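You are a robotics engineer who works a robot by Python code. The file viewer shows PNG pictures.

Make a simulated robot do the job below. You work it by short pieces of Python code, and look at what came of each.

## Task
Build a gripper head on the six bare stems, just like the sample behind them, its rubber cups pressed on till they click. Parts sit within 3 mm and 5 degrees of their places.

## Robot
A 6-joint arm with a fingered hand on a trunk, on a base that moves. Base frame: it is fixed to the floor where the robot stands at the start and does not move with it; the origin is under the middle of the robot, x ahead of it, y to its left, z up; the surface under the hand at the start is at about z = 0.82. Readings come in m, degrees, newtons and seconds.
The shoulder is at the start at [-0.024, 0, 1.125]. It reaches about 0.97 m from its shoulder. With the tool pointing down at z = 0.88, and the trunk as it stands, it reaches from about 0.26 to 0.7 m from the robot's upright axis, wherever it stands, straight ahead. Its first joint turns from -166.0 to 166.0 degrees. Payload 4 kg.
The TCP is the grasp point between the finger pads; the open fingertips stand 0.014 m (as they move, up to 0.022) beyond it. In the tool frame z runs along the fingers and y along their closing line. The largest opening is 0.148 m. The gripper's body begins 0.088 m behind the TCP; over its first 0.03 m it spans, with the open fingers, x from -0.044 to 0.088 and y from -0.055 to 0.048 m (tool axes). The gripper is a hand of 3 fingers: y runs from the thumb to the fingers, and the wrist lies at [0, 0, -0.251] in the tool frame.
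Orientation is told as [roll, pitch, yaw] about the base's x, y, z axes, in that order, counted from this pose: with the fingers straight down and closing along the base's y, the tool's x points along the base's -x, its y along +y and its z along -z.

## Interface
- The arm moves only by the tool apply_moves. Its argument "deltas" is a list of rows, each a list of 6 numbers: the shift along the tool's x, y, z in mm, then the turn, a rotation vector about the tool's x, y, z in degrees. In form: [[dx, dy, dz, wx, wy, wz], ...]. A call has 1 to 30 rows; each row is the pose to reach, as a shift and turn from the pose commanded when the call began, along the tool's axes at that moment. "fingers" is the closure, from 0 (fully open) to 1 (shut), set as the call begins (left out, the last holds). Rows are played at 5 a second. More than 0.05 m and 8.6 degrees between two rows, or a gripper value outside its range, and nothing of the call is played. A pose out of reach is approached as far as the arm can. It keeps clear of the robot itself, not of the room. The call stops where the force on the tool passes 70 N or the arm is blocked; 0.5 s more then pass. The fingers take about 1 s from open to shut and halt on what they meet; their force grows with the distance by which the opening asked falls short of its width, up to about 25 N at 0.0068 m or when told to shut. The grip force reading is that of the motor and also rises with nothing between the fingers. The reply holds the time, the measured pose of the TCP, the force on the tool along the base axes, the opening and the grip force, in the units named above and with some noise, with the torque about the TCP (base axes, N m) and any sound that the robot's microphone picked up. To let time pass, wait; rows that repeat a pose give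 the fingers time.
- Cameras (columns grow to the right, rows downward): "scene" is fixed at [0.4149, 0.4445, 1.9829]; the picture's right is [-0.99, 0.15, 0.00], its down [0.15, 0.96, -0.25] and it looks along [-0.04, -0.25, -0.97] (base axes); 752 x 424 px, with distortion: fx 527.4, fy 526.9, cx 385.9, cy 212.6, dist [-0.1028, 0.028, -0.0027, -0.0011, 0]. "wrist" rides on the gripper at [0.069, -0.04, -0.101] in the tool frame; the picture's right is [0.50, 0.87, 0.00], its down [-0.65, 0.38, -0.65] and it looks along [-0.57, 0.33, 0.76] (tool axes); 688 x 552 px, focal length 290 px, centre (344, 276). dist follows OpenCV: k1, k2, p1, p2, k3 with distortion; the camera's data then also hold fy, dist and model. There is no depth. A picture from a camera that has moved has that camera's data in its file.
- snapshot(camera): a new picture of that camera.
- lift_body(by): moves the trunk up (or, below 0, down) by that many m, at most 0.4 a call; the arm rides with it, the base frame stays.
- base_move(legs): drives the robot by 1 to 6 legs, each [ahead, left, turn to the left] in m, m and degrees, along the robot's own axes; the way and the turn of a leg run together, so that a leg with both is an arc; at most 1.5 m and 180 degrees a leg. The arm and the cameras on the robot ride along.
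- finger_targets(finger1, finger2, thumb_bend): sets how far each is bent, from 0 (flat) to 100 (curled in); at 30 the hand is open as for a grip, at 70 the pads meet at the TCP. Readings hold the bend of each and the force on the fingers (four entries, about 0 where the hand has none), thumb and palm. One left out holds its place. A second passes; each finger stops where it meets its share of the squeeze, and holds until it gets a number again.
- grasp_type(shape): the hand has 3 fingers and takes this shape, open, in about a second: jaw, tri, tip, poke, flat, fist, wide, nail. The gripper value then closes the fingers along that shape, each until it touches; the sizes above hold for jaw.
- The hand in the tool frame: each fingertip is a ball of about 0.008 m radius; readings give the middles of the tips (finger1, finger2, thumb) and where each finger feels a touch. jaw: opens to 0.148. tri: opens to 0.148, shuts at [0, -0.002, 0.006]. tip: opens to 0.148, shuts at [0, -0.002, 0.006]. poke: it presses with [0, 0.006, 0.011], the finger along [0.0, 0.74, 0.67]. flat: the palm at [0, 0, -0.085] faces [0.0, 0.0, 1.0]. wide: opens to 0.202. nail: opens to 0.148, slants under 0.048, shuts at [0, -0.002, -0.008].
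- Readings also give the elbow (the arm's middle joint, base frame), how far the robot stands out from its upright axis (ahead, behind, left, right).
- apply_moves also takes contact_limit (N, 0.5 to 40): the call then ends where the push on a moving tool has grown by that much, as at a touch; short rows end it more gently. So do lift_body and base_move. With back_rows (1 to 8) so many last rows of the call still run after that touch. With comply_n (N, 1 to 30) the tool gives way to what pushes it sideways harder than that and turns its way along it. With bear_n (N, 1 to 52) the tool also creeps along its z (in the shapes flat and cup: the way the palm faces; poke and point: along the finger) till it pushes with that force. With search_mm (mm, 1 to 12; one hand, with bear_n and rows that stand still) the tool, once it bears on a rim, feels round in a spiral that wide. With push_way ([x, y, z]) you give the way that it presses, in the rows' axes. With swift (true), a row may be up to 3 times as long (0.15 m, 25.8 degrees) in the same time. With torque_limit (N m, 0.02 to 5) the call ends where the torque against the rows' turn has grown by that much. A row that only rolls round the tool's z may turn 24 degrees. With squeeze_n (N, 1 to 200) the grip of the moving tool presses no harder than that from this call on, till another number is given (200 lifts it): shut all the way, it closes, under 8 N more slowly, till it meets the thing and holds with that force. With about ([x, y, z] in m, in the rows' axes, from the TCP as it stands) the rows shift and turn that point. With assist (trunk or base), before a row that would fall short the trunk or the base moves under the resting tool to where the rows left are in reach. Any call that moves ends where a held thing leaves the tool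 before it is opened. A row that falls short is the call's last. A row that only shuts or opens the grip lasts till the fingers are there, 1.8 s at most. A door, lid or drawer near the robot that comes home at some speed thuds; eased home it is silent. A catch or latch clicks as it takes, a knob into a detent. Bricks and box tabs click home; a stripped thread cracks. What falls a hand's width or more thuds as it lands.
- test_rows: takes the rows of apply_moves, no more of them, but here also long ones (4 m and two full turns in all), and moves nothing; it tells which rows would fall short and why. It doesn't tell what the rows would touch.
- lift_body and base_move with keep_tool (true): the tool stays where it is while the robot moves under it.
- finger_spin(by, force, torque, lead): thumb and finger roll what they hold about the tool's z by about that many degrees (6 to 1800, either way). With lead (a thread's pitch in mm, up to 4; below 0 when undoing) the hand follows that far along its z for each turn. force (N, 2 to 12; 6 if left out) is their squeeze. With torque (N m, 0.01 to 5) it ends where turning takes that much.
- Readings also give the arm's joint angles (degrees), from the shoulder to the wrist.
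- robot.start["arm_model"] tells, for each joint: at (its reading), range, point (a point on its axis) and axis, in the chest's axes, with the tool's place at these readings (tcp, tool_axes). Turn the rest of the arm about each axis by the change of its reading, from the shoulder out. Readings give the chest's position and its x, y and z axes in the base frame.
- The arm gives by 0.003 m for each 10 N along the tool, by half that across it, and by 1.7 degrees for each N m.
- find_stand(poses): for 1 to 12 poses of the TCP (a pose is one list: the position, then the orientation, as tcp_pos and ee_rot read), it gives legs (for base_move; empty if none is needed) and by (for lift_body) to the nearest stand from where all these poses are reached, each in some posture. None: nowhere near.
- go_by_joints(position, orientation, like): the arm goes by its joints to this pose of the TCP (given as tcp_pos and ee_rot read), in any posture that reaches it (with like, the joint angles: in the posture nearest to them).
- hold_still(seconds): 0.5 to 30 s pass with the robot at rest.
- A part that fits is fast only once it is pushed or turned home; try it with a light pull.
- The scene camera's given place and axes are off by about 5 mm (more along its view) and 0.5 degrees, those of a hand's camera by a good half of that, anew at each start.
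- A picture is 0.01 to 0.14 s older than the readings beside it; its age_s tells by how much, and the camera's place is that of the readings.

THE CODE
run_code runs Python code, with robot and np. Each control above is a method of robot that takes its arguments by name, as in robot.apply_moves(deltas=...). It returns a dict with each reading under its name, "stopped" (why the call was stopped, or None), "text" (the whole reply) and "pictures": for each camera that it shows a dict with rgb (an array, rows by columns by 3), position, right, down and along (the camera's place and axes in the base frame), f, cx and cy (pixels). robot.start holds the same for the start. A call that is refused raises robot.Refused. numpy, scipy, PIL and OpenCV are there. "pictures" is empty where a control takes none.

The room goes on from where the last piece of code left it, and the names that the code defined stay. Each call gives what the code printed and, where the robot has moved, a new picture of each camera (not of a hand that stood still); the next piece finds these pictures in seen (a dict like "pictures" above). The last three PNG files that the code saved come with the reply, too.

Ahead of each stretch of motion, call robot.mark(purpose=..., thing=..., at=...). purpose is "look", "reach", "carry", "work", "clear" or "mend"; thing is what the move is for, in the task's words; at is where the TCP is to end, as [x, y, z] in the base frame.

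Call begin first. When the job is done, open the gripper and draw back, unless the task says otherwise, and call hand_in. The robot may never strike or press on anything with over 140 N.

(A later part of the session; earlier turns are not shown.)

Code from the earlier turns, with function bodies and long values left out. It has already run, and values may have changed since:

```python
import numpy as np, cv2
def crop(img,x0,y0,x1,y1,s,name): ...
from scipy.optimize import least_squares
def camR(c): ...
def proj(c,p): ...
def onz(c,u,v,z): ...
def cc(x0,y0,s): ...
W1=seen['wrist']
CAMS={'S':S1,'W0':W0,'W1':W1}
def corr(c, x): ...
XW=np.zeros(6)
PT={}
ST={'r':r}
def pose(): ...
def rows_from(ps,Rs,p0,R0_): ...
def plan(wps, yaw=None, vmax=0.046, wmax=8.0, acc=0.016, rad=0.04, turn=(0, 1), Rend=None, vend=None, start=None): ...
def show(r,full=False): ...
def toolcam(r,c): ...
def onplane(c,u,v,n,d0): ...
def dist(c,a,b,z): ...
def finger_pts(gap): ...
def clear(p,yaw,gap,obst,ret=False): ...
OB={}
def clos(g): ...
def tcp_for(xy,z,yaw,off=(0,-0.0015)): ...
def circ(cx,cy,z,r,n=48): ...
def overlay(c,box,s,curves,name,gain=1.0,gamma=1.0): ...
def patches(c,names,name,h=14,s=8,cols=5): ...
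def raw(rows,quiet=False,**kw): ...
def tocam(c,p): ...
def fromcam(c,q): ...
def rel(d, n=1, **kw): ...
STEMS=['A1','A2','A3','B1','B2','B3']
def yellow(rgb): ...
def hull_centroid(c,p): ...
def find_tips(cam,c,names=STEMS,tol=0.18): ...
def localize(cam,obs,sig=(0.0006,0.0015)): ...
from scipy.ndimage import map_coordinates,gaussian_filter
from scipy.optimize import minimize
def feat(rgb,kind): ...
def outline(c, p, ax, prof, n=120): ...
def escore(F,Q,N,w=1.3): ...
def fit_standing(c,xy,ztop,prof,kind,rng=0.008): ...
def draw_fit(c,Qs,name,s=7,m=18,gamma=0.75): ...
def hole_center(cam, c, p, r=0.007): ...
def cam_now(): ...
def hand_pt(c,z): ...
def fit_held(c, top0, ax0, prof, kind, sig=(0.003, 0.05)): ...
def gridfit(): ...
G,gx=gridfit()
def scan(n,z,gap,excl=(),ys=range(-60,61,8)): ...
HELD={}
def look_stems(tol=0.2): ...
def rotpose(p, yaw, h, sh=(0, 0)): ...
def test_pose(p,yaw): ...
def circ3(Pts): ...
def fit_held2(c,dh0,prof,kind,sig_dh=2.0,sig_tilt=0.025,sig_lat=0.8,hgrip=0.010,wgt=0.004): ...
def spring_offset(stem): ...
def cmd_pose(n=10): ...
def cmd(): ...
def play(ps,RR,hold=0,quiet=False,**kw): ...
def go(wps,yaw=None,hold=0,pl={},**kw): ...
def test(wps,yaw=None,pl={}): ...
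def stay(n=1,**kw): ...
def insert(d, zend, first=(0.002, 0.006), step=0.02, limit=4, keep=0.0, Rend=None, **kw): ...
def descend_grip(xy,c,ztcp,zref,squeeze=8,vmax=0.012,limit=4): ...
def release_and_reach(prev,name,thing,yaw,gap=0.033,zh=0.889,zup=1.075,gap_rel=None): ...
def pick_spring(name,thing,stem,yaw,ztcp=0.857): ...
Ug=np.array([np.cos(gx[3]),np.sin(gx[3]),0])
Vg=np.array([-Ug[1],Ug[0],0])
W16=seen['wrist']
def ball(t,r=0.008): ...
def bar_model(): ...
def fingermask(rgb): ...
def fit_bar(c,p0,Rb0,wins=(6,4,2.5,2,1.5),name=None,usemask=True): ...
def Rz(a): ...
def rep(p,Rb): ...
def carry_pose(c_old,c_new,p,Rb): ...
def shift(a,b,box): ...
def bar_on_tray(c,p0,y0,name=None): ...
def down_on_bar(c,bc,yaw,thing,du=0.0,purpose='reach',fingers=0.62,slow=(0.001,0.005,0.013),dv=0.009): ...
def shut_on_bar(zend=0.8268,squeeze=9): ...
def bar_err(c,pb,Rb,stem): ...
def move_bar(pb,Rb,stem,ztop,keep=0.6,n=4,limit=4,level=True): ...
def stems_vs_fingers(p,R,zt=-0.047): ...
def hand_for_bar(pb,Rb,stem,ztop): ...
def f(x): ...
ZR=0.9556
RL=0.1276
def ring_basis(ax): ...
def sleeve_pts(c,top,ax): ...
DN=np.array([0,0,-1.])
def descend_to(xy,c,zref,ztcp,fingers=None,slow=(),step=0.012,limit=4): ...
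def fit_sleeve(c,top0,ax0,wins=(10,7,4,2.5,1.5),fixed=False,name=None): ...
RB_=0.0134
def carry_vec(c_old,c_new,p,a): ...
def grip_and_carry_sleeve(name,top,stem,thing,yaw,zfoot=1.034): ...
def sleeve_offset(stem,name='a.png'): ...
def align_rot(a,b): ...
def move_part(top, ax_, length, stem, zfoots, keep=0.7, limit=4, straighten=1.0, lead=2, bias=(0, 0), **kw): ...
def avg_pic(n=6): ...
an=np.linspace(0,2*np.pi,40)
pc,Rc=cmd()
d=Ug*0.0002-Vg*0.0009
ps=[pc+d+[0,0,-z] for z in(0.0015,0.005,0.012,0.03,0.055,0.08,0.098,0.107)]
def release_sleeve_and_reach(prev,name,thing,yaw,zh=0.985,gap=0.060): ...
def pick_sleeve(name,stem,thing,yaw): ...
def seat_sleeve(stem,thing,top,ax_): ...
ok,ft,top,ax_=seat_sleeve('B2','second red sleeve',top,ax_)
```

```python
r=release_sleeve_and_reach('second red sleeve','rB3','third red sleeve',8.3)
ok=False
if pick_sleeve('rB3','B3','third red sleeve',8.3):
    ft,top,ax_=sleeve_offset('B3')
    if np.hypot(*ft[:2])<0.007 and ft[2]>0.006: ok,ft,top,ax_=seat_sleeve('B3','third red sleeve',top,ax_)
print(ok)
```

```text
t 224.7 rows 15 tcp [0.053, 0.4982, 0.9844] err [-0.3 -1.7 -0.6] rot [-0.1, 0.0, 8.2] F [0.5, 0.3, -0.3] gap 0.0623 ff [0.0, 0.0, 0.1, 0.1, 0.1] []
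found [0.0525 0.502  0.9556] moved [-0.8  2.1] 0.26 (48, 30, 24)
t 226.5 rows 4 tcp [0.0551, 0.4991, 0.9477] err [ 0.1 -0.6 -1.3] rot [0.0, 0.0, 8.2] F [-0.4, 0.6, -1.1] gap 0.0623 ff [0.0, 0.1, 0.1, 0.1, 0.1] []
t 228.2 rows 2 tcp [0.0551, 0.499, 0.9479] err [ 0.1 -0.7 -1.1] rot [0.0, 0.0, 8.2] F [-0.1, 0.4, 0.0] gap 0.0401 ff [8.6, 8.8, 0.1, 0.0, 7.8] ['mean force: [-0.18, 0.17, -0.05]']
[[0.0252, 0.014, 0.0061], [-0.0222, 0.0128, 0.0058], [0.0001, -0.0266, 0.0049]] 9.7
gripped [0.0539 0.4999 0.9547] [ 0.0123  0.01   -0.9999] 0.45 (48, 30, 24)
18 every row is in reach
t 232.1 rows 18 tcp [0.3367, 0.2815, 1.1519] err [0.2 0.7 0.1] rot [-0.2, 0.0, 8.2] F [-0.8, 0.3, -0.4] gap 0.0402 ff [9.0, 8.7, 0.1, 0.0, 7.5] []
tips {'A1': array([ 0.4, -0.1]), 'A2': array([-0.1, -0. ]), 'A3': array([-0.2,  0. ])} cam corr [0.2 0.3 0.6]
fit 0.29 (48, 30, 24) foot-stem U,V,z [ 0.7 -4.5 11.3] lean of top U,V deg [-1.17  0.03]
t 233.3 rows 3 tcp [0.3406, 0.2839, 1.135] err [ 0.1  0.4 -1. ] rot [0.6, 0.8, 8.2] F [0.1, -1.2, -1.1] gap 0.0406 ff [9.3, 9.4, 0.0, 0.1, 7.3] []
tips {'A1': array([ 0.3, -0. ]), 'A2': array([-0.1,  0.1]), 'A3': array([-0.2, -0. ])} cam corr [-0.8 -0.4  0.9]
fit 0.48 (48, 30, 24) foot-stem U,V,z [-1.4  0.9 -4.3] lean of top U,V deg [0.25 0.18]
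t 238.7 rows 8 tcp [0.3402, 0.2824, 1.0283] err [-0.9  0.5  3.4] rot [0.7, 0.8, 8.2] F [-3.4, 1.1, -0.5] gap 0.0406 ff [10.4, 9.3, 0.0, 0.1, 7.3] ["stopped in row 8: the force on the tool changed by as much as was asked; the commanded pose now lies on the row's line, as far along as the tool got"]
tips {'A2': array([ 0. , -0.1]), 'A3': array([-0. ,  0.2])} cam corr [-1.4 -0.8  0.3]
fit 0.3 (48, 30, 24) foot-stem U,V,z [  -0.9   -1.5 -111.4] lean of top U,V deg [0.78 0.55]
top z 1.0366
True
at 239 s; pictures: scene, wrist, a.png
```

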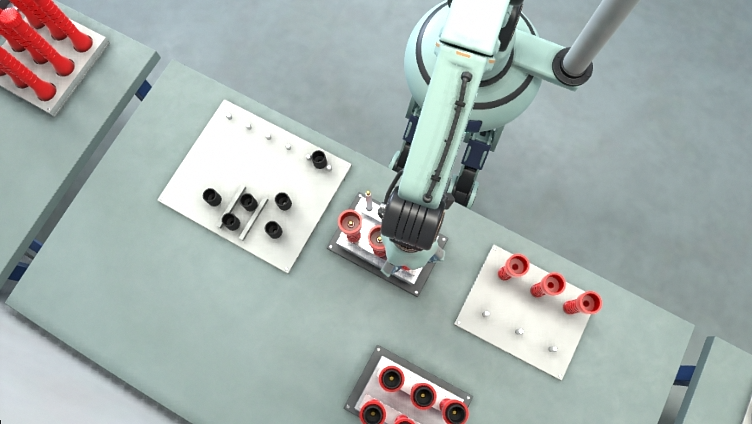

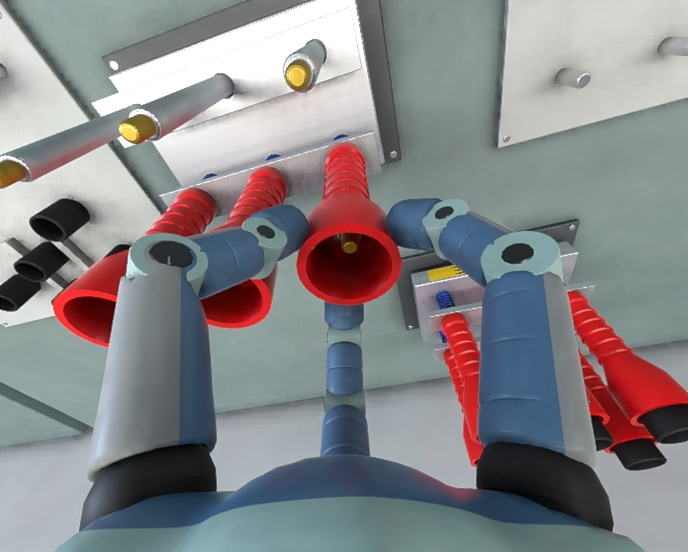

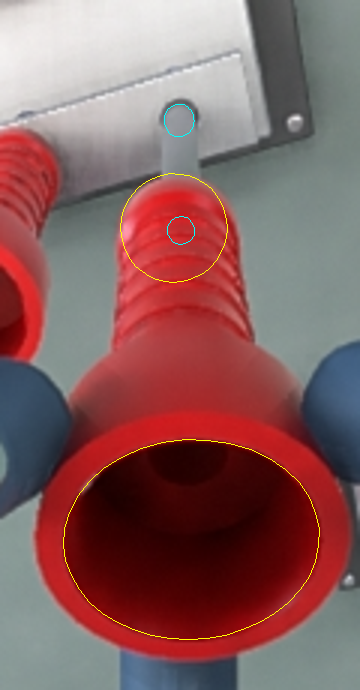

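```python
g0=gx[:3]
for n in['A1','B1','A3','B3']: q_=PT['base screw '+n]-g0;print(n,np.round([q_@Ug*1000,q_@Vg*1000,PT['base screw '+n][2]*1000],1))
uu=np.mean([(PT['base screw '+n]-g0)@Ug for n in('A1','B1')]);vv=np.mean([abs((PT['base screw '+n]-g0)@Vg) for n in('A1','B1')]);zz=np.mean([PT['base screw '+n][2] for n in('A1','B1')])
SCREWS=[]
for n,(a,b) in {'A1':(1,-1),'B1':(1,1),'A3':(-1,-1),'B3':(-1,1)}.items():
    PT['s'+n]=np.r_[(g0+Ug*uu*a+Vg*vv*b)[:2],zz];SCREWS.append('s'+n)
def find_screws(cam,c):
    out={};G=cam['rgb'].astype(float).mean(2);g=np.arange(-0.0066,0.00661,0.0002);X,Y=np.meshgrid(g,g);rr=np.hypot(X,Y)
    for n in SCREWS:
        if tocam(c,PT[n])[2]<0.05: continue
        p=PT[n].copy();good=False
        for it in range(3):
            uv=proj(c,np.stack([p[0]+X.ravel(),p[1]+Y.ravel(),np.full(X.size,p[2])],1))
            if uv.min()<1 or uv[:,0].max()>686 or uv[:,1].max()>550: good=False;break
            I=map_coordinates(G,[uv[:,1],uv[:,0]],order=1).reshape(X.shape);ringv=I[(rr>0.0057)&(rr<0.0065)];bg=np.median(ringv);fg=np.median(I[rr<0.002])
            if fg-bg<25 or bg>130: good=False;break
            M=(I>bg+0.5*(fg-bg))&(rr<0.0058);dia=2*np.sqrt(M.sum()*0.04/np.pi);p=p+[X[M].mean(),Y[M].mean(),0];good=6<dia<10 and ringv.std()<0.3*(fg-bg)
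        if good and np.linalg.norm(p-PT[n])<0.004: out[n]=proj(c,p)
    return out
def look_stems(tol=0.2):
    cam=robot.snapshot(camera='wrist')['pictures']['wrist'];c=corr(cam,XW);o=find_tips(cam,c,tol=tol)
    obs={n:v[0] for n,v in o.items() if n!='_bad' and np.linalg.norm(v[0]-proj(c,PT[n]))<6};obs.update(find_screws(cam,c))
    c2,x=localize(cam,obs);print('marks',{n:np.round(uv-proj(c2,PT[n]),1).tolist() for n,uv in obs.items()},'cam corr',np.round(camR(c).T@x[3:]*1000,1))
    return c2
for k in['W9','W12','W5']:
    cam=CAMS[k];c=corr(cam,XW);c2,_=localize(cam,{n:v[0] for n,v in find_tips(cam,c).items() if n!='_bad'});print(k,{n:np.round(uv-proj(c2,PT[n]),1) for n,uv in find_screws(cam,c2).items()})
r=release_sleeve_and_reach('third red sleeve','rA1','fourth red sleeve',-21.7)
if pick_sleeve('rA1','A1','fourth red sleeve',-21.7): ft,top,ax_=sleeve_offset('A1')
```

```text
A1 [107.  -66.8 829.5]
B1 [107.   67.1 829.5]
A3 [-106.3  -66.8  832.5]
B3 [-106.9   66.3  830.8]
W9 {'sB1': array([-0.1, -0.4])}
W12 {'sB3': array([-0.2, -0.5])}
W5 {'sA1': array([-0.1, -0.2])}
t 242.5 rows 11 tcp [0.1233, 0.324, 0.9842] err [ 0.  -0.7 -0.8] rot [-0.1, -0.2, -21.8] F [-0.7, 0.3, -0.6] gap 0.0614 ff [0.0, 0.0, 0.0, 0.1, 0.1] []
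found [0.1218 0.328  0.9554] moved [-1.5  3.3] 0.47 (48, 30, 24)
t 244.2 rows 4 tcp [0.1239, 0.3243, 0.9482] err [ 0.6 -0.3 -0.8] rot [-0.1, -0.2, -21.8] F [-0.3, -0.8, -0.2] gap 0.0614 ff [0.0, 0.0, 0.0, 0.1, 0.1] []
t 245.8 rows 2 tcp [0.1238, 0.3243, 0.9481] err [ 0.5 -0.3 -0.9] rot [-0.1, -0.2, -21.8] F [-0.1, 0.4, 0.0] gap 0.0377 ff [8.8, 9.2, 0.0, 0.2, 9.2] ['mean force: [-0.05, -0.03, 0.27]']
[[0.025, 0.0133, 0.0059], [-0.0229, 0.013, 0.0056], [0.0002, -0.0253, 0.0059]] 10.4
gripped [0.122  0.3269 0.9556] [ 0.0016  0.0015 -1.    ] 0.38 (47, 30, 24)
17 every row is in reach
t 249.5 rows 17 tcp [0.3975, 0.1525, 1.1497] err [ 0.2  0.8 -1.4] rot [-0.1, -0.1, -21.8] F [-0.3, 0.0, -0.5] gap 0.038 ff [9.4, 9.1, 0.0, 0.0, 8.8] []
marks {'A2': [0.1, 0.1]} cam corr [-0.4 -0.7 -0.2]
fit 0.25 (48, 30, 24) foot-stem U,V,z [ 0.7 -0.7 10.1] lean of top U,V deg [-0.16  0.17]
at 250 s; pictures: scene, wrist, a.png
```

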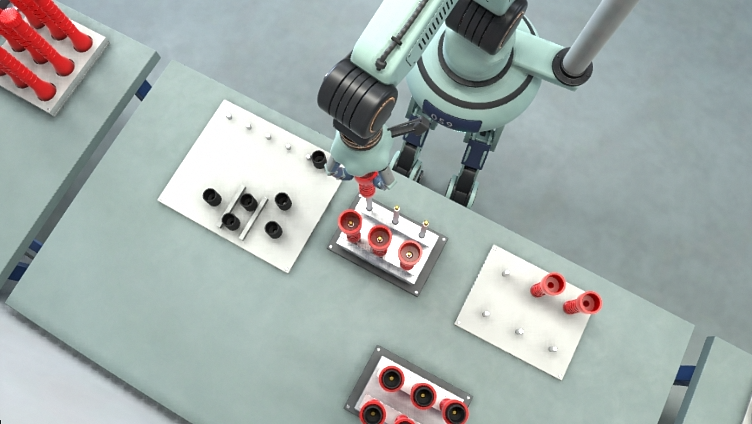

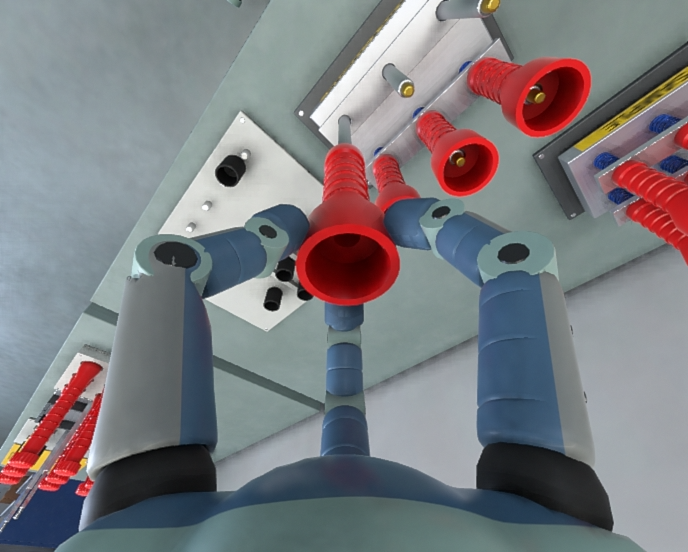

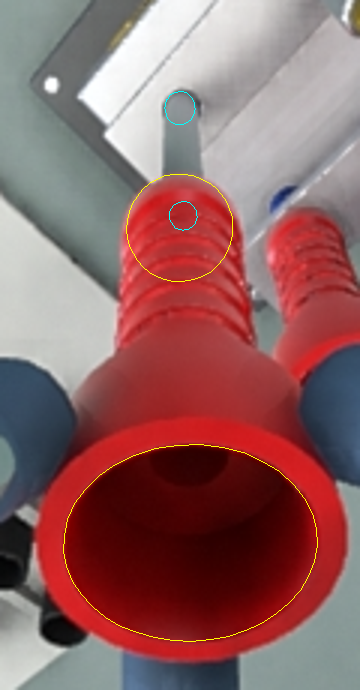

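```python
cam=robot.snapshot(camera='wrist')['pictures']['wrist'];c=HELD['c']
print(find_tips(cam,c,tol=0.9))
bk=patches(dict(c,rgb=cam['rgb']),['A2','A3','B2','B3','sA1'],'a.png',h=14,s=8)
def find_tipface(cam,c,names):
    # top face of a brass tip inside a bell: template match of a disc on the green channel
    a=cam['rgb'].astype(float);Yl=np.clip(a[...,1]-a[...,2],0,None);out={}
    g=np.arange(-0.006,0.00601,0.0002);X,Y=np.meshgrid(g,g);rr=np.hypot(X,Y)
    for n in names:
        p=PT[n]-[0,0,0.0004]
        if tocam(c,p)[2]<0.04: continue
        uv=proj(c,np.stack([p[0]+X.ravel(),p[1]+Y.ravel(),np.full(X.size,p[2])],1))
        if uv.min()<1 or uv[:,0].max()>686 or uv[:,1].max()>550: continue
        I=map_coordinates(Yl,[uv[:,1],uv[:,0]],order=1).reshape(X.shape);hi_=np.percentile(I[rr<0.003],70)
        if hi_<35: continue
        M=(I>0.68*hi_)&(rr<0.006);dia=2*np.sqrt(M.sum()*0.04/np.pi)
        if 5<dia<8.5: out[n]=proj(c,PT[n]+[X[M].mean(),Y[M].mean(),0])
    return out
print({n:np.round(uv-proj(c,PT[n]),1) for n,uv in find_tipface(cam,c,STEMS).items()})
```

```text
{'_bad': [('A1', np.float64(0.06))], 'A2': (array([408.7181,  91.1948]), np.float64(1.0076929113854571)), 'B2': (array([460.9357, 162.5698]), np.float64(0.6035651031455938)), 'B3': (array([540.3018,  98.3476]), np.float64(0.7133621731903262))}
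{'A2': array([-0.9, -0.9]), 'B2': array([ 0. , -0.8]), 'B3': array([ 0.1, -0.8])}
at 250 s; pictures: a.png
```

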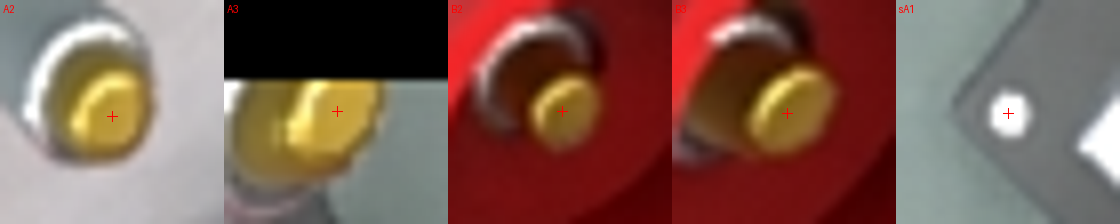

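```python
def find_tipface(cam,c,names):
    a=cam['rgb'].astype(float);Yl=np.clip(a[...,1]-a[...,2],0,None);out={}
    g=np.arange(-0.006,0.00601,0.0002);X,Y=np.meshgrid(g,g);rr=np.hypot(X,Y)
    for n in names:
        p=PT[n]-[0,0,0.0012]
        if tocam(c,p)[2]<0.04: continue
        uv=proj(c,np.stack([p[0]+X.ravel(),p[1]+Y.ravel(),np.full(X.size,p[2])],1))
        if uv.min()<1 or uv[:,0].max()>686 or uv[:,1].max()>550: continue
        I=map_coordinates(Yl,[uv[:,1],uv[:,0]],order=1).reshape(X.shape);hi_=np.percentile(I[rr<0.003],70)
        if hi_<35: continue
        M=(I>0.68*hi_)&(rr<0.006);dia=2*np.sqrt(M.sum()*0.04/np.pi)
        if 6<dia<8.5: out[n]=proj(c,PT[n]+[X[M].mean(),Y[M].mean(),0])
    return out
BELLS=['B1','B2','B3'];CAPPED=[]
def look_stems(tol=0.2):
    cam=robot.snapshot(camera='wrist')['pictures']['wrist'];c=corr(cam,XW);o=find_tips(cam,c,[n for n in STEMS if n not in BELLS],tol=tol)
    obs={n:v[0] for n,v in o.items() if n!='_bad' and np.linalg.norm(v[0]-proj(c,PT[n]))<6};obs.update(find_screws(cam,c));obs.update(find_tipface(cam,c,[n for n in BELLS if n not in CAPPED]))
    c2,x=localize(cam,obs);print('marks',{n:np.round(uv-proj(c2,PT[n]),1).tolist() for n,uv in obs.items()},'cam corr',np.round(camR(c).T@x[3:]*1000,1))
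    return c2
ft,top,ax_=sleeve_offset('A1',None)
ok,ft,top,ax_=seat_sleeve('A1','fourth red sleeve',top,ax_);print(ok)
```

```text
marks {'A2': [-0.1, 0.3], 'sA1': [-0.0, 0.1], 'B3': [0.2, -0.2]} cam corr [-0.3 -0.6 -0.5]
fit 0.27 (48, 30, 24) foot-stem U,V,z [ 0.9 -0.7  9.6] lean of top U,V deg [-0.14  0.23]
t 250.6 rows 3 tcp [0.3976, 0.1535, 1.1375] err [0.6 0.5 0.7] rot [-0.1, -0.1, -21.8] F [0.0, 0.6, -0.9] gap 0.038 ff [9.4, 9.1, 0.0, 0.0, 8.8] []
marks {'A2': [-0.2, 0.4], 'sA1': [-0.0, -0.0], 'B3': [0.2, -0.2]} cam corr [-0.2  0.3 -0.3]
fit 0.27 (48, 30, 24) foot-stem U,V,z [-0.2  0.4 -4. ] lean of top U,V deg [-0.14  0.16]
t 256.0 rows 8 tcp [0.397, 0.1535, 1.0283] err [0.1 0.9 2.9] rot [-0.1, -0.1, -21.8] F [-0.3, 0.0, 1.2] gap 0.0385 ff [9.8, 9.5, 0.0, 0.0, 9.3] ["stopped in row 8: the force on the tool changed by as much as was asked; the commanded pose now lies on the row's line, as far along as the tool got"]
marks {'A2': [-0.0, 0.0], 'sA1': [0.1, 0.0]} cam corr [-0.4 -0.1  0.1]
fit 0.26 (48, 27, 24) foot-stem U,V,z [  -0.1   -0.8 -112.2] lean of top U,V deg [0.07 0.54]
top z 1.0358
True
at 256 s; pictures: scene, wrist
```

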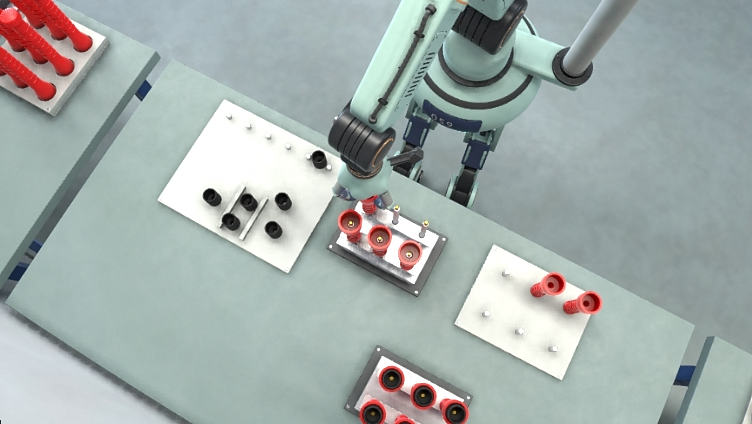

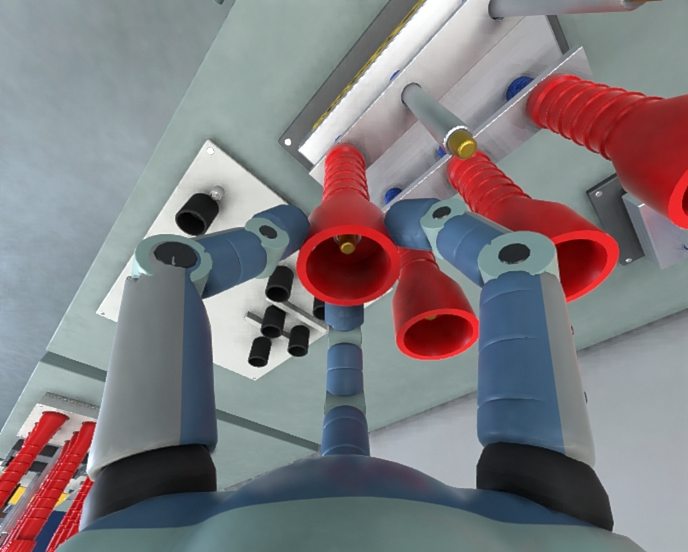

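```python
BELLS.append('A1')
r=release_sleeve_and_reach('fourth red sleeve','rA2','fifth red sleeve',-21.7)
ok=False
if pick_sleeve('rA2','A2','fifth red sleeve',-21.7):
    ft,top,ax_=sleeve_offset('A2')
    if np.hypot(*ft[:2])<0.007 and ft[2]>0.006: ok,ft,top,ax_=seat_sleeve('A2','fifth red sleeve',top,ax_)
print(ok)
```

```text
t 260.4 rows 15 tcp [0.0618, 0.3732, 0.9842] err [ 2.2  1.  -0.8] rot [-0.1, -0.2, -21.8] F [0.3, 1.1, 0.0] gap 0.0611 ff [0.1, 0.0, 0.0, 0.0, 0.0] []
found [0.0587 0.3753 0.9555] moved [-0.9  3.1] 0.49 (48, 30, 24)
t 262.2 rows 4 tcp [0.0596, 0.3742, 0.9484] err [-0.1 -0.2 -0.6] rot [-0.1, -0.2, -21.8] F [-0.8, -0.9, 0.3] gap 0.0611 ff [0.1, 0.0, 0.1, 0.1, 0.1] []
t 263.9 rows 2 tcp [0.0595, 0.3742, 0.9481] err [-0.2 -0.2 -0.9] rot [-0.1, -0.2, -21.8] F [-0.5, -0.5, -0.1] gap 0.0385 ff [8.4, 8.9, 0.1, 0.0, 8.8] ['mean force: [-0.14, -0.12, 0.18]']
[[0.0262, 0.0151, 0.0049], [-0.0233, 0.0121, 0.0068], [-0.0009, -0.0248, 0.0064]] 9.8
gripped [0.0571 0.3766 0.9556] [ 0.0019 -0.0165 -0.9999] 0.35 (48, 30, 24)
18 every row is in reach
t 267.9 rows 18 tcp [0.3508, 0.1905, 1.1504] err [ 2.4 -0.7 -0.7] rot [-0.1, -0.2, -21.8] F [0.4, 0.7, -0.9] gap 0.0384 ff [8.6, 8.8, 0.0, 0.0, 8.6] []
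marks {'A3': [0.3, 0.3], 'sA1': [0.0, -0.0], 'sB3': [-0.3, -0.4]} cam corr [-0.5 -1.2 -0.1]
fit 0.31 (48, 30, 24) foot-stem U,V,z [ 1.3 -0.4 10.5] lean of top U,V deg [-0.75  1.  ]
t 269.0 rows 3 tcp [0.3493, 0.1871, 1.1349] err [ 1.2 -2.4 -1.1] rot [1.0, 0.2, -21.9] F [-0.9, -0.6, -1.0] gap 0.0384 ff [8.6, 8.8, 0.0, 0.1, 8.5] []
marks {'A3': [0.0, 0.3], 'sA1': [0.1, -0.1], 'sB3': [-0.3, -0.3]} cam corr [-1.2  0.   0.7]
fit 0.3 (48, 30, 24) foot-stem U,V,z [ 1.6 -0.7 -4.6] lean of top U,V deg [-0.25  0.04]
t 270.4 rows 8 tcp [0.3491, 0.1911, 1.1282] err [  1.9   0.1 103.1] rot [1.0, 0.2, -21.9] F [0.2, -0.5, 0.7] gap 0.0393 ff [9.5, 9.6, 0.0, 0.0, 9.3] ["stopped in row 4: the force on the tool changed by as much as was asked; the commanded pose now lies on the row's line, as far along as the tool got"]
marks {'A3': [0.1, 0.3], 'sA1': [0.1, 0.1], 'sB3': [-0.3, -0.6]} cam corr [-0.6 -0.4 -0. ]
fit 0.3 (48, 30, 24) foot-stem U,V,z [ -1.1   1.9 -11.4] lean of top U,V deg [-0.22 -0.26]
top z 1.1366
False
at 270 s; pictures: scene, wrist, a.png
```

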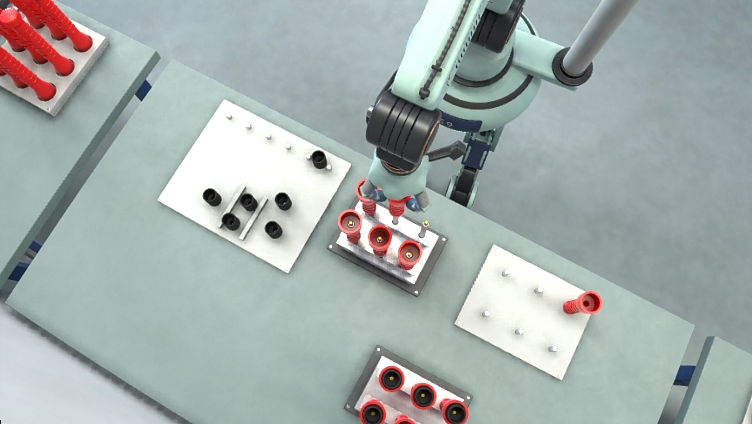

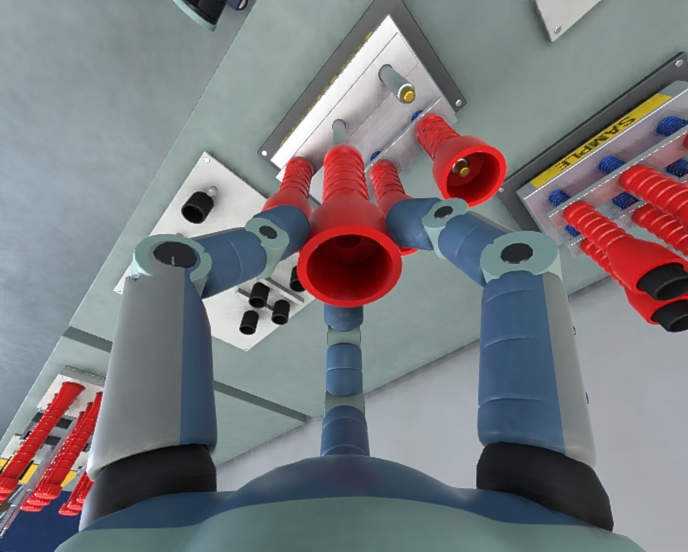

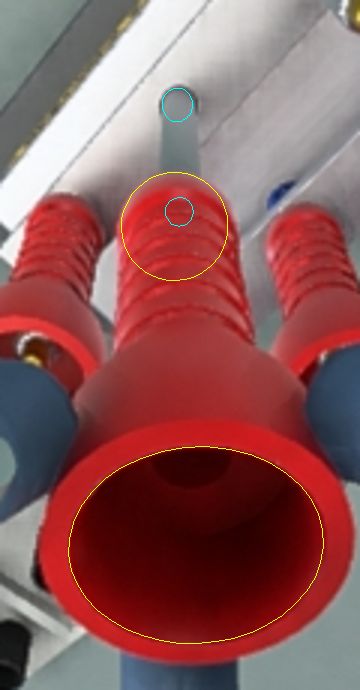

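```python
def retry_sleeve(stem,thing,ft):
    pc,Rc=cmd();pm,Rm=pose();d=np.r_[-ft[:2],0];z0=pm[2]
    robot.mark(purpose='mend',thing=thing,at=[PT[stem][0],PT[stem][1],1.028])
    ps=[np.r_[(pc+d*f)[:2],z0+z] for f,z in((0.3,0.003),(1,0.004),(1,0.002),(1,-0.004),(1,-0.025),(1,-0.05),(1,-0.075),(1,-0.094),(1,-0.104))]
    r=play(ps,[Rc]*len(ps),contact_limit=4)
    ft,top,ax_=sleeve_offset(stem,None);print('top z',round(top[2],4));return top[2]<1.039,ft,top,ax_
ok,ft,top,ax_=retry_sleeve('A2','fifth red sleeve',ft);print(ok)
```

```text
t 276.0 rows 9 tcp [0.3479, 0.1889, 1.0277] err [1.1 0.3 3.5] rot [1.0, 0.2, -21.9] F [0.0, -0.4, 0.1] gap 0.0397 ff [10.0, 9.7, 0.0, 0.1, 9.3] ["stopped in row 9: the force on the tool changed by as much as was asked; the commanded pose now lies on the row's line, as far along as the tool got"]
marks {'A3': [0.1, 0.0], 'sA1': [0.2, -0.2], 'sB3': [-0.2, -0.1]} cam corr [ 0.2 -0.8  0.3]
fit 0.22 (48, 24, 24) foot-stem U,V,z [  -0.1   -0.2 -111.7] lean of top U,V deg [ 0.01 -0.4 ]
top z 1.0364
True
at 276 s; pictures: scene, wrist
```

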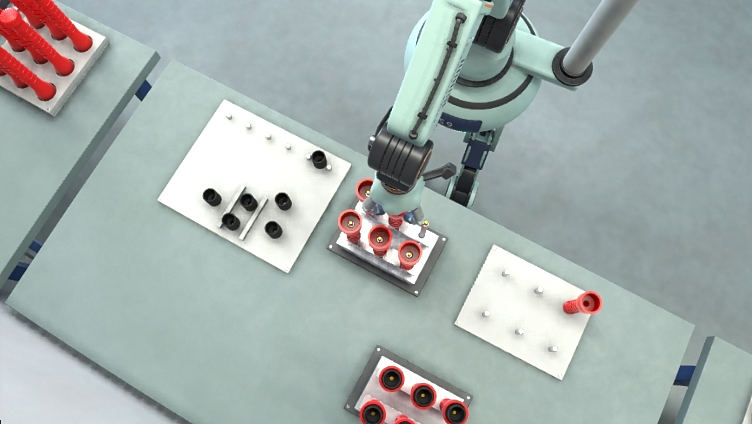

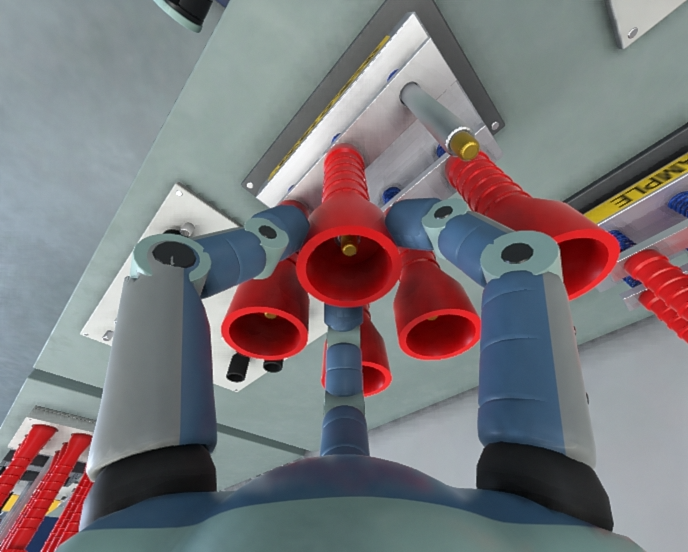

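```python
BELLS.append('A2')
OB['rA3'][:2]=np.array(OB['rA3'][:2])+[0.0005,0.002]
r=release_sleeve_and_reach('fifth red sleeve','rA3','sixth red sleeve',-21.7)
ok=False
if pick_sleeve('rA3','A3','sixth red sleeve',-21.7):
    ft,top,ax_=sleeve_offset('A3')
    if np.hypot(*ft[:2])<0.007 and ft[2]>0.006:
        robot.mark(purpose='carry',thing='sixth red sleeve',at=[PT['A3'][0],PT['A3'][1],1.028])
        r=move_part(top,ax_,RL,'A3',[1.029,1.024,1.016],straighten=0.8 if np.hypot(*ax_[:2])>0.012 else 0,keep=0.6)
        ft,top,ax_=sleeve_offset('A3')
```

```text
t 280.7 rows 16 tcp [-0.0051, 0.4223, 0.9866] err [-0.1  0.4  1.6] rot [0.1, 0.0, -22.0] F [-0.1, 0.0, 0.4] gap 0.0631 ff [0.0, 0.1, 0.1, 0.0, 0.0] []
found [-0.0073  0.4224  0.9553] moved [-2.2  0.5] 0.45 (48, 30, 24)
t 282.6 rows 4 tcp [-0.0066, 0.4191, 0.9496] err [-0.8 -1.   0.6] rot [0.1, 0.1, -22.0] F [0.7, 0.0, -0.4] gap 0.0631 ff [0.0, 0.0, 0.0, 0.0, 0.0] []
t 284.2 rows 2 tcp [-0.0067, 0.4191, 0.9494] err [-0.9 -1.   0.4] rot [0.1, 0.1, -22.0] F [-0.7, 0.9, -0.4] gap 0.0403 ff [7.5, 8.2, 0.0, 0.0, 7.9] ['mean force: [-0.05, -0.04, 0.1]']
[[0.0257, 0.0142, 0.0052], [-0.0233, 0.0136, 0.0045], [-0.0002, -0.0264, 0.0047]] 9.5
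gripped [-0.0076  0.4224  0.9557] [ 0.0111 -0.0025 -0.9999] 0.27 (48, 30, 24)
18 every row is in reach
t 288.3 rows 18 tcp [0.2945, 0.2268, 1.1539] err [-1.2  0.7  1.6] rot [0.1, 0.1, -22.0] F [-0.7, -0.7, -0.4] gap 0.0403 ff [7.8, 8.1, 0.1, 0.1, 7.9] []
marks {'sA1': [0.1, -0.0], 'sA3': [-0.1, 0.3], 'sB3': [0.0, -0.3]} cam corr [-0.2  0.1  0.2]
fit 0.38 (48, 23, 23) foot-stem U,V,z [-1.5 -0.9 12.8] lean of top U,V deg [-0.57 -0.17]
t 289.5 rows 3 tcp [0.2948, 0.2255, 1.1349] err [-2.1 -0.7 -0.8] rot [0.1, 0.1, -22.0] F [0.3, -0.4, -0.6] gap 0.0397 ff [8.4, 7.8, 0.1, 0.0, 7.7] []
marks {'sA1': [0.1, -0.0], 'sA3': [-0.2, 0.1], 'sB3': [0.1, -0.4], 'B1': [-0.2, 0.5]} cam corr [-0.4  0.8 -0.5]
fit 0.28 (48, 24, 24) foot-stem U,V,z [-1.9 -2.  -4.9] lean of top U,V deg [0.37 0.36]
at 289 s; pictures: scene, wrist, a.png
```

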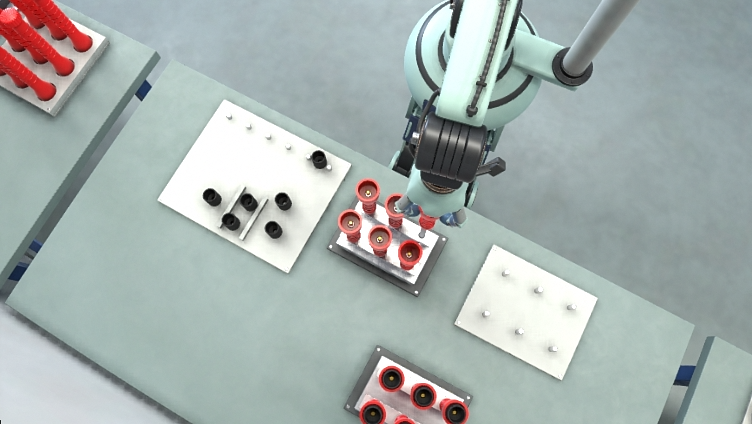

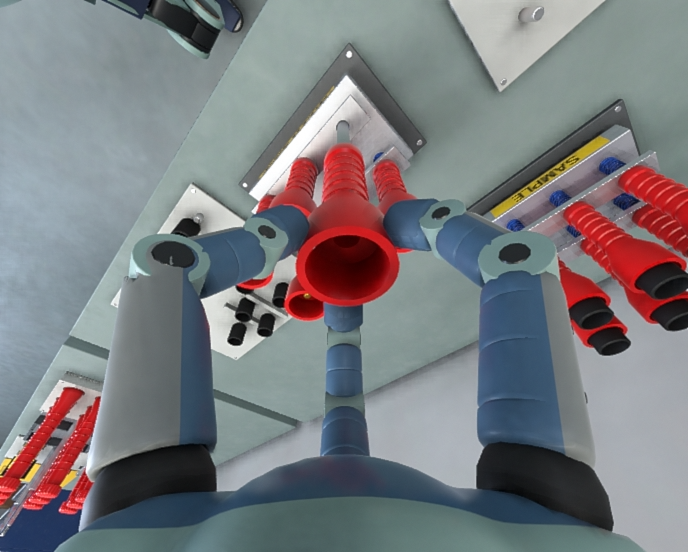

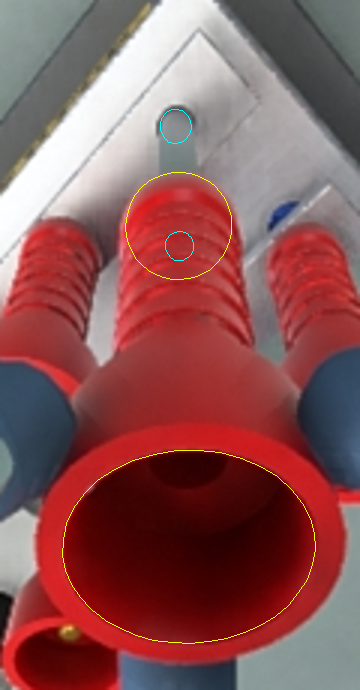

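```python
c=dict(HELD['c']);c['rgb']=avg_pic()['rgb']
t_,a_,e,n=fit_sleeve(c,top,ax_,wins=(4,2.5,1.5));f_=t_+a_*RL-PT['A3'];print(np.round([f_@Ug*1000,f_@Vg*1000],1),e,n)
e1_,e2_=ring_basis(ax_);ring=np.outer(np.cos(an),e1_)+np.outer(np.sin(an),e2_)
overlay(c,(315,112,375,182),12,[(top+ax_*RL+ring*RB_,'yellow'),(circ(*PT['A3'][:2],1.0155,0.0038),'cyan'),(circ(*PT['A3'][:2],0.909,0.0056),'cyan')],'a.png')
print(ST['r']['fingertips'],ST['r']['wrist_torque'])
```

```text
[-1.9 -2. ] 0.3 (48, 24, 24)
[[0.0257, 0.0142, 0.0052], [-0.025, 0.0138, 0.0061], [-0.0002, -0.0264, 0.0047]] [0.01, 0.01, -0.03]
at 289 s; pictures: a.png
```

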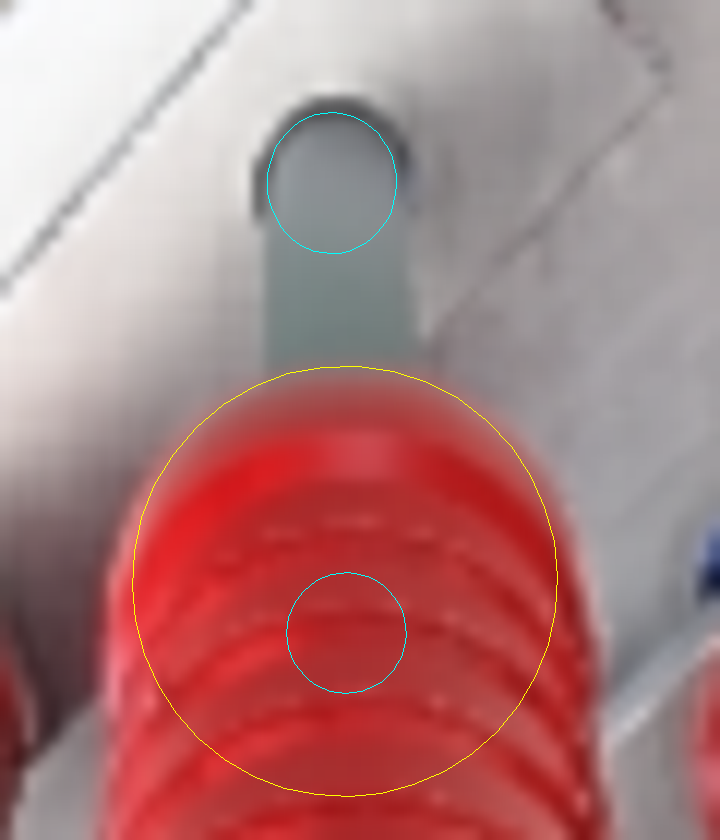

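```python
zf=ft[2]+PT['A3'][2]
r=move_part(top,ax_,RL,'A3',[zf-0.0005,zf-0.002,1.011,1.004,0.985,0.96,0.935,0.915,0.905],straighten=0,lead=1,keep=0.65)
ft,top,ax_=sleeve_offset('A3',None);print('top z',round(top[2],4))
```

```text
t 295.1 rows 9 tcp [0.297, 0.2261, 1.029] err [-1.9 -0.3  4.1] rot [0.1, 0.1, -22.0] F [-0.3, 0.0, 0.5] gap 0.0397 ff [8.4, 9.0, 0.1, 0.0, 8.3] ["stopped in row 9: the force on the tool changed by as much as was asked; the commanded pose now lies on the row's line, as far along as the tool got"]
marks {'sA1': [-0.1, 0.0], 'sA3': [-0.3, 0.1], 'sB3': [0.3, -0.0]} cam corr [-0.4  0.4 -0.4]
fit 0.24 (48, 22, 24) foot-stem U,V,z [  -1.1    0.2 -110.6] lean of top U,V deg [ 0.25 -0.35]
top z 1.0374
at 295 s; pictures: scene, wrist
```

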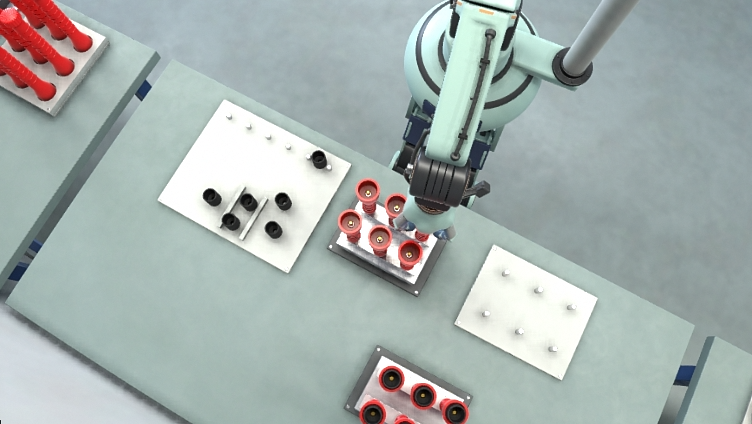

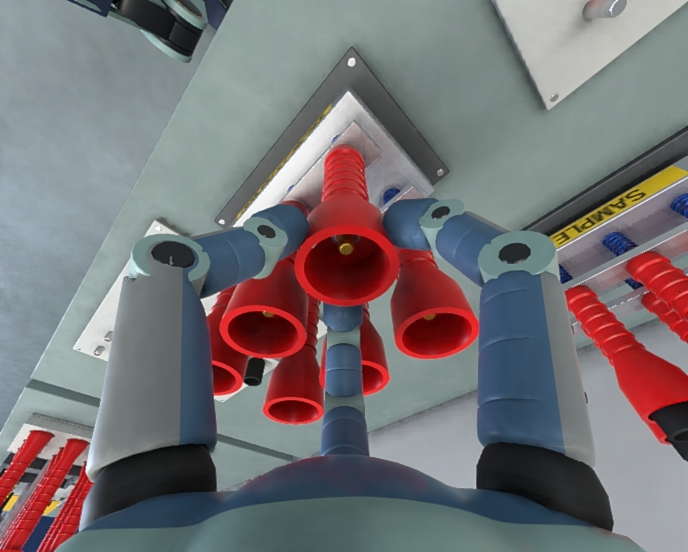

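```python
BELLS.append('A3')
def edge_fit_rings(views,model,x0,xs,wins=(6,4,2.5,1.5),sig=None):
    pass
CR,CI,CH=0.0158,0.0128,0.0405;ZC=0.8685
c16=corr(W16,XW)
CUP=[(0,CR),(CH,CR)]
xy,s_=fit_standing(c16,PT['cupE'][:2],ZC,CUP,'black');print(xy,s_)
F=feat(c16['rgb'],'black')
def sc(x): return -escore(F,*outline(c16,np.r_[x[0],x[1],x[2]]/1000,DN,[(0,x[3]/1000),(x[2]/1000-0.828,x[4]/1000)]),1.2)
x0=np.r_[xy*1000,868.5,15.8,15.8];s=minimize(sc,x0,method='Nelder-Mead',options=dict(initial_simplex=x0+np.vstack([np.zeros(5),np.eye(5)*0.6]),xatol=.02,fatol=1e-5));print(s.x,s.fun);x=s.x/1000
overlay(c16,(450,100,585,220),8,[(circ(x[0],x[1],x[2],x[3]),'yellow'),(circ(x[0],x[1],0.828,x[4]),'yellow'),(circ(x[0],x[1],x[2],0.0128),'cyan'),(circ(x[0],x[1],x[2]-0.03,0.0128),'red')],'a.png',gain=2.5,gamma=0.6)
cam=CAMS['W9'];c9,_=localize(cam,{n:v[0] for n,v in find_tips(cam,corr(cam,XW)).items() if n!='_bad'})
f9=cc(510,235,5)
cup_o=[(455,992),(490,960),(560,937),(620,938),(637,955),(600,988),(530,1004),(475,1003)]
bell_o=[(358,915),(395,878),(470,850),(550,835),(600,845),(617,867),(380,935)]
def f(x): return np.r_[[np.linalg.norm(onz(c9,*f9(*a),x[2])[:2]-x[:2])-0.0158 for a in cup_o],[np.linalg.norm(onz(c9,*f9(*a),x[3])[:2]-x[:2])-0.0225 for a in bell_o],(x[3]-1.036)*3]*1000
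s=least_squares(f,[0.35,0.53,1.052,1.036],x_scale=1e-3);print('sample cup/bell',s.x,s.fun.std())
cW=corr(W1,XW);crop(np.clip(W1['rgb']*2.5,0,255).astype(np.uint8),230,22,280,68,14,'b.png')
```

```text
[0.5828 0.0952] 0.5963669598856732
[584.0284  96.9841 865.6496  16.0199  16.2212] -0.8449242067913543
sample cup/bell [0.3527 0.5347 1.0516 1.036 ] 0.8774883294593963
at 295 s; pictures: a.png, b.png
```

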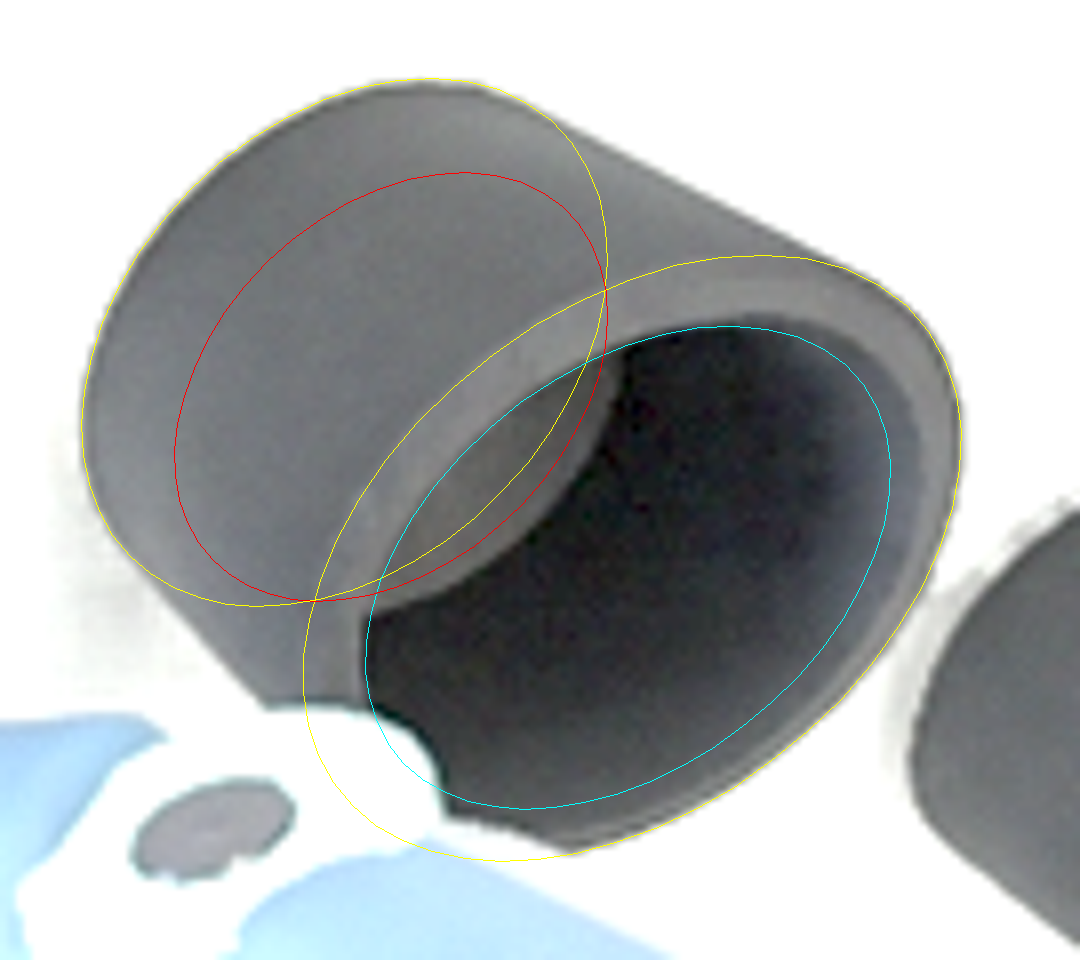

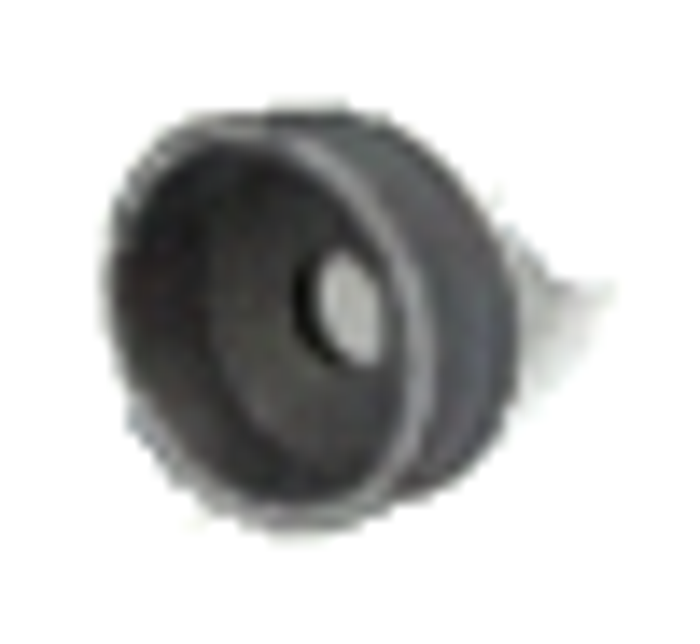

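```python
CR,CI,CH=0.016,0.0136,0.040;ZC=0.868
def clear_and_reach_cup(prev,name,thing,yaw,gap_rel,zh=0.898,gap=0.047,zup=1.10):
    pc,Rc=cmd()
    robot.mark(purpose='clear',thing=prev,at=[pc[0],pc[1],zup-0.01])
    if gap_rel: stay(fingers=clos(gap_rel),quiet=True)
    t=np.r_[OB[name][:2],zh]
    robot.mark(purpose='reach',thing=thing,at=list(t))
    kw={} if gap_rel and gap_rel>gap+0.003 else dict(fingers=clos(gap))
    return go([[pc[0],pc[1],zup],[t[0],t[1],zup-0.02],t],yaw,pl=dict(rad=[0.028,0.075],turn=(0.15,0.85),acc=0.011),**kw)
r=clear_and_reach_cup('sixth red sleeve','cupF','first rubber cup',-21.7,0.057,zh=0.902,zup=1.095)
def fit_cup(c,top0,ax0,wins=(10,7,4,2.5,1.5),fixed=False,name=None,foot=True,dzsig=3.0):
    A=gaussian_filter(c['rgb'].astype(float),(0.7,0.7,0));x=np.zeros(5);LUM=np.log(A.max(2)+12)*100
    v=c['position']-top0;v-=ax0*(v@ax0);v/=np.linalg.norm(v);w=np.cross(ax0,v);M=[]
    for k,(h,r_,a0,a1,n) in enumerate(((0,CI,-110,110,34),(0,CR,70,290,36),(CH,CR,-70,70,26))):
        if k==2 and not foot: continue
        for a in np.radians(np.linspace(a0,a1,n)): M.append((h,r_*np.cos(a),r_*np.sin(a),-np.sin(a),np.cos(a),k))
    M=np.array(M);kind=M[:,5]
    def geo(x):
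        top=top0+(v*x[0]+w*x[1]+ax0*x[2])/1000;b=top0+ax0*(CH+x[2]/1000)+(v*x[3]+w*x[4])/1000;return top,(b-top)/np.linalg.norm(b-top)
    def pts(x,tan=0):
        top,ax=geo(x);vv=v-ax*(ax@v);vv/=np.linalg.norm(vv);ww=np.cross(ax,vv)
        return top+np.outer(M[:,0],ax)+np.outer(M[:,1]+tan*M[:,3],vv)+np.outer(M[:,2]+tan*M[:,4],ww)
    MX=A.max(2)
    for wd in wins:
        uv=proj(c,pts(x));t=proj(c,pts(x,1e-4))-uv;t/=np.linalg.norm(t,axis=1)[:,None];N=np.stack([t[:,1],-t[:,0]],1)
        top,ax=geo(x);cen=proj(c,top+np.outer(M[:,0],ax));N*=np.sign(((uv-cen)*N).sum(1))[:,None]
        s=np.arange(-wd-0.75,wd+0.76,0.25);X=uv[:,None]+N[:,None]*s[None,:,None]
        I=map_coordinates(MX,[X[...,1],X[...,0]],order=1,mode='nearest');g=(I[:,6:]-I[:,:-6]);g=np.where((kind==0)[:,None],np.minimum(g,30)*(I[:,6:]<75),g*(I[:,:-6]<110))*np.exp(-0.5*(s[3:-3]/(1.5*wd))**2)
        off=s[3:-3][g.argmax(1)];ok=g.max(1)>np.where(kind==0,5,12);tgt=uv+N*off[:,None]
        def f(x):
            pri=[x[2]/0.3,(x[3]-x[0])/0.3,(x[4]-x[1])/0.3] if fixed else [x[2]/dzsig,(x[3]-x[0])/1.5,(x[4]-x[1])/1.5]
            return np.r_[((proj(c,pts(x)[ok])-tgt[ok])*N[ok]).sum(1)/0.6,pri]
        sol=least_squares(f,x,loss='cauchy' if wd<5 else 'soft_l1');x=sol.x
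    if name: draw_fit(c,[proj(c,pts(x)[ok])],name,s=5,m=12,gamma=0.5)
    return (*geo(x),round(float(np.median(np.abs(sol.fun))*0.6),2),tuple(int((ok&(kind==k)).sum()) for k in range(3)))
c=cam_now()
for fx in(True,False):
    top,ax_,e,n=fit_cup(c,np.r_[OB['cupF'][:2],ZC],DN,fixed=fx,name='a.png');print(top,ax_,e,n)
```

```text
t 299.4 rows 15 tcp [0.6089, 0.1563, 0.902] err [-1.  -1.4  0. ] rot [0.0, -0.2, -21.7] F [-0.1, -1.3, 0.3] gap 0.0595 ff [0.0, 0.0, 0.1, 0.1, 0.0] []
[0.6136 0.1581 0.8652] [-0.0013  0.0011 -1.    ] 0.22 (33, 36, 26)
[0.6137 0.1581 0.8652] [-0.0019  0.0027 -1.    ] 0.13 (33, 36, 26)
at 299 s; pictures: scene, wrist, a.png
```

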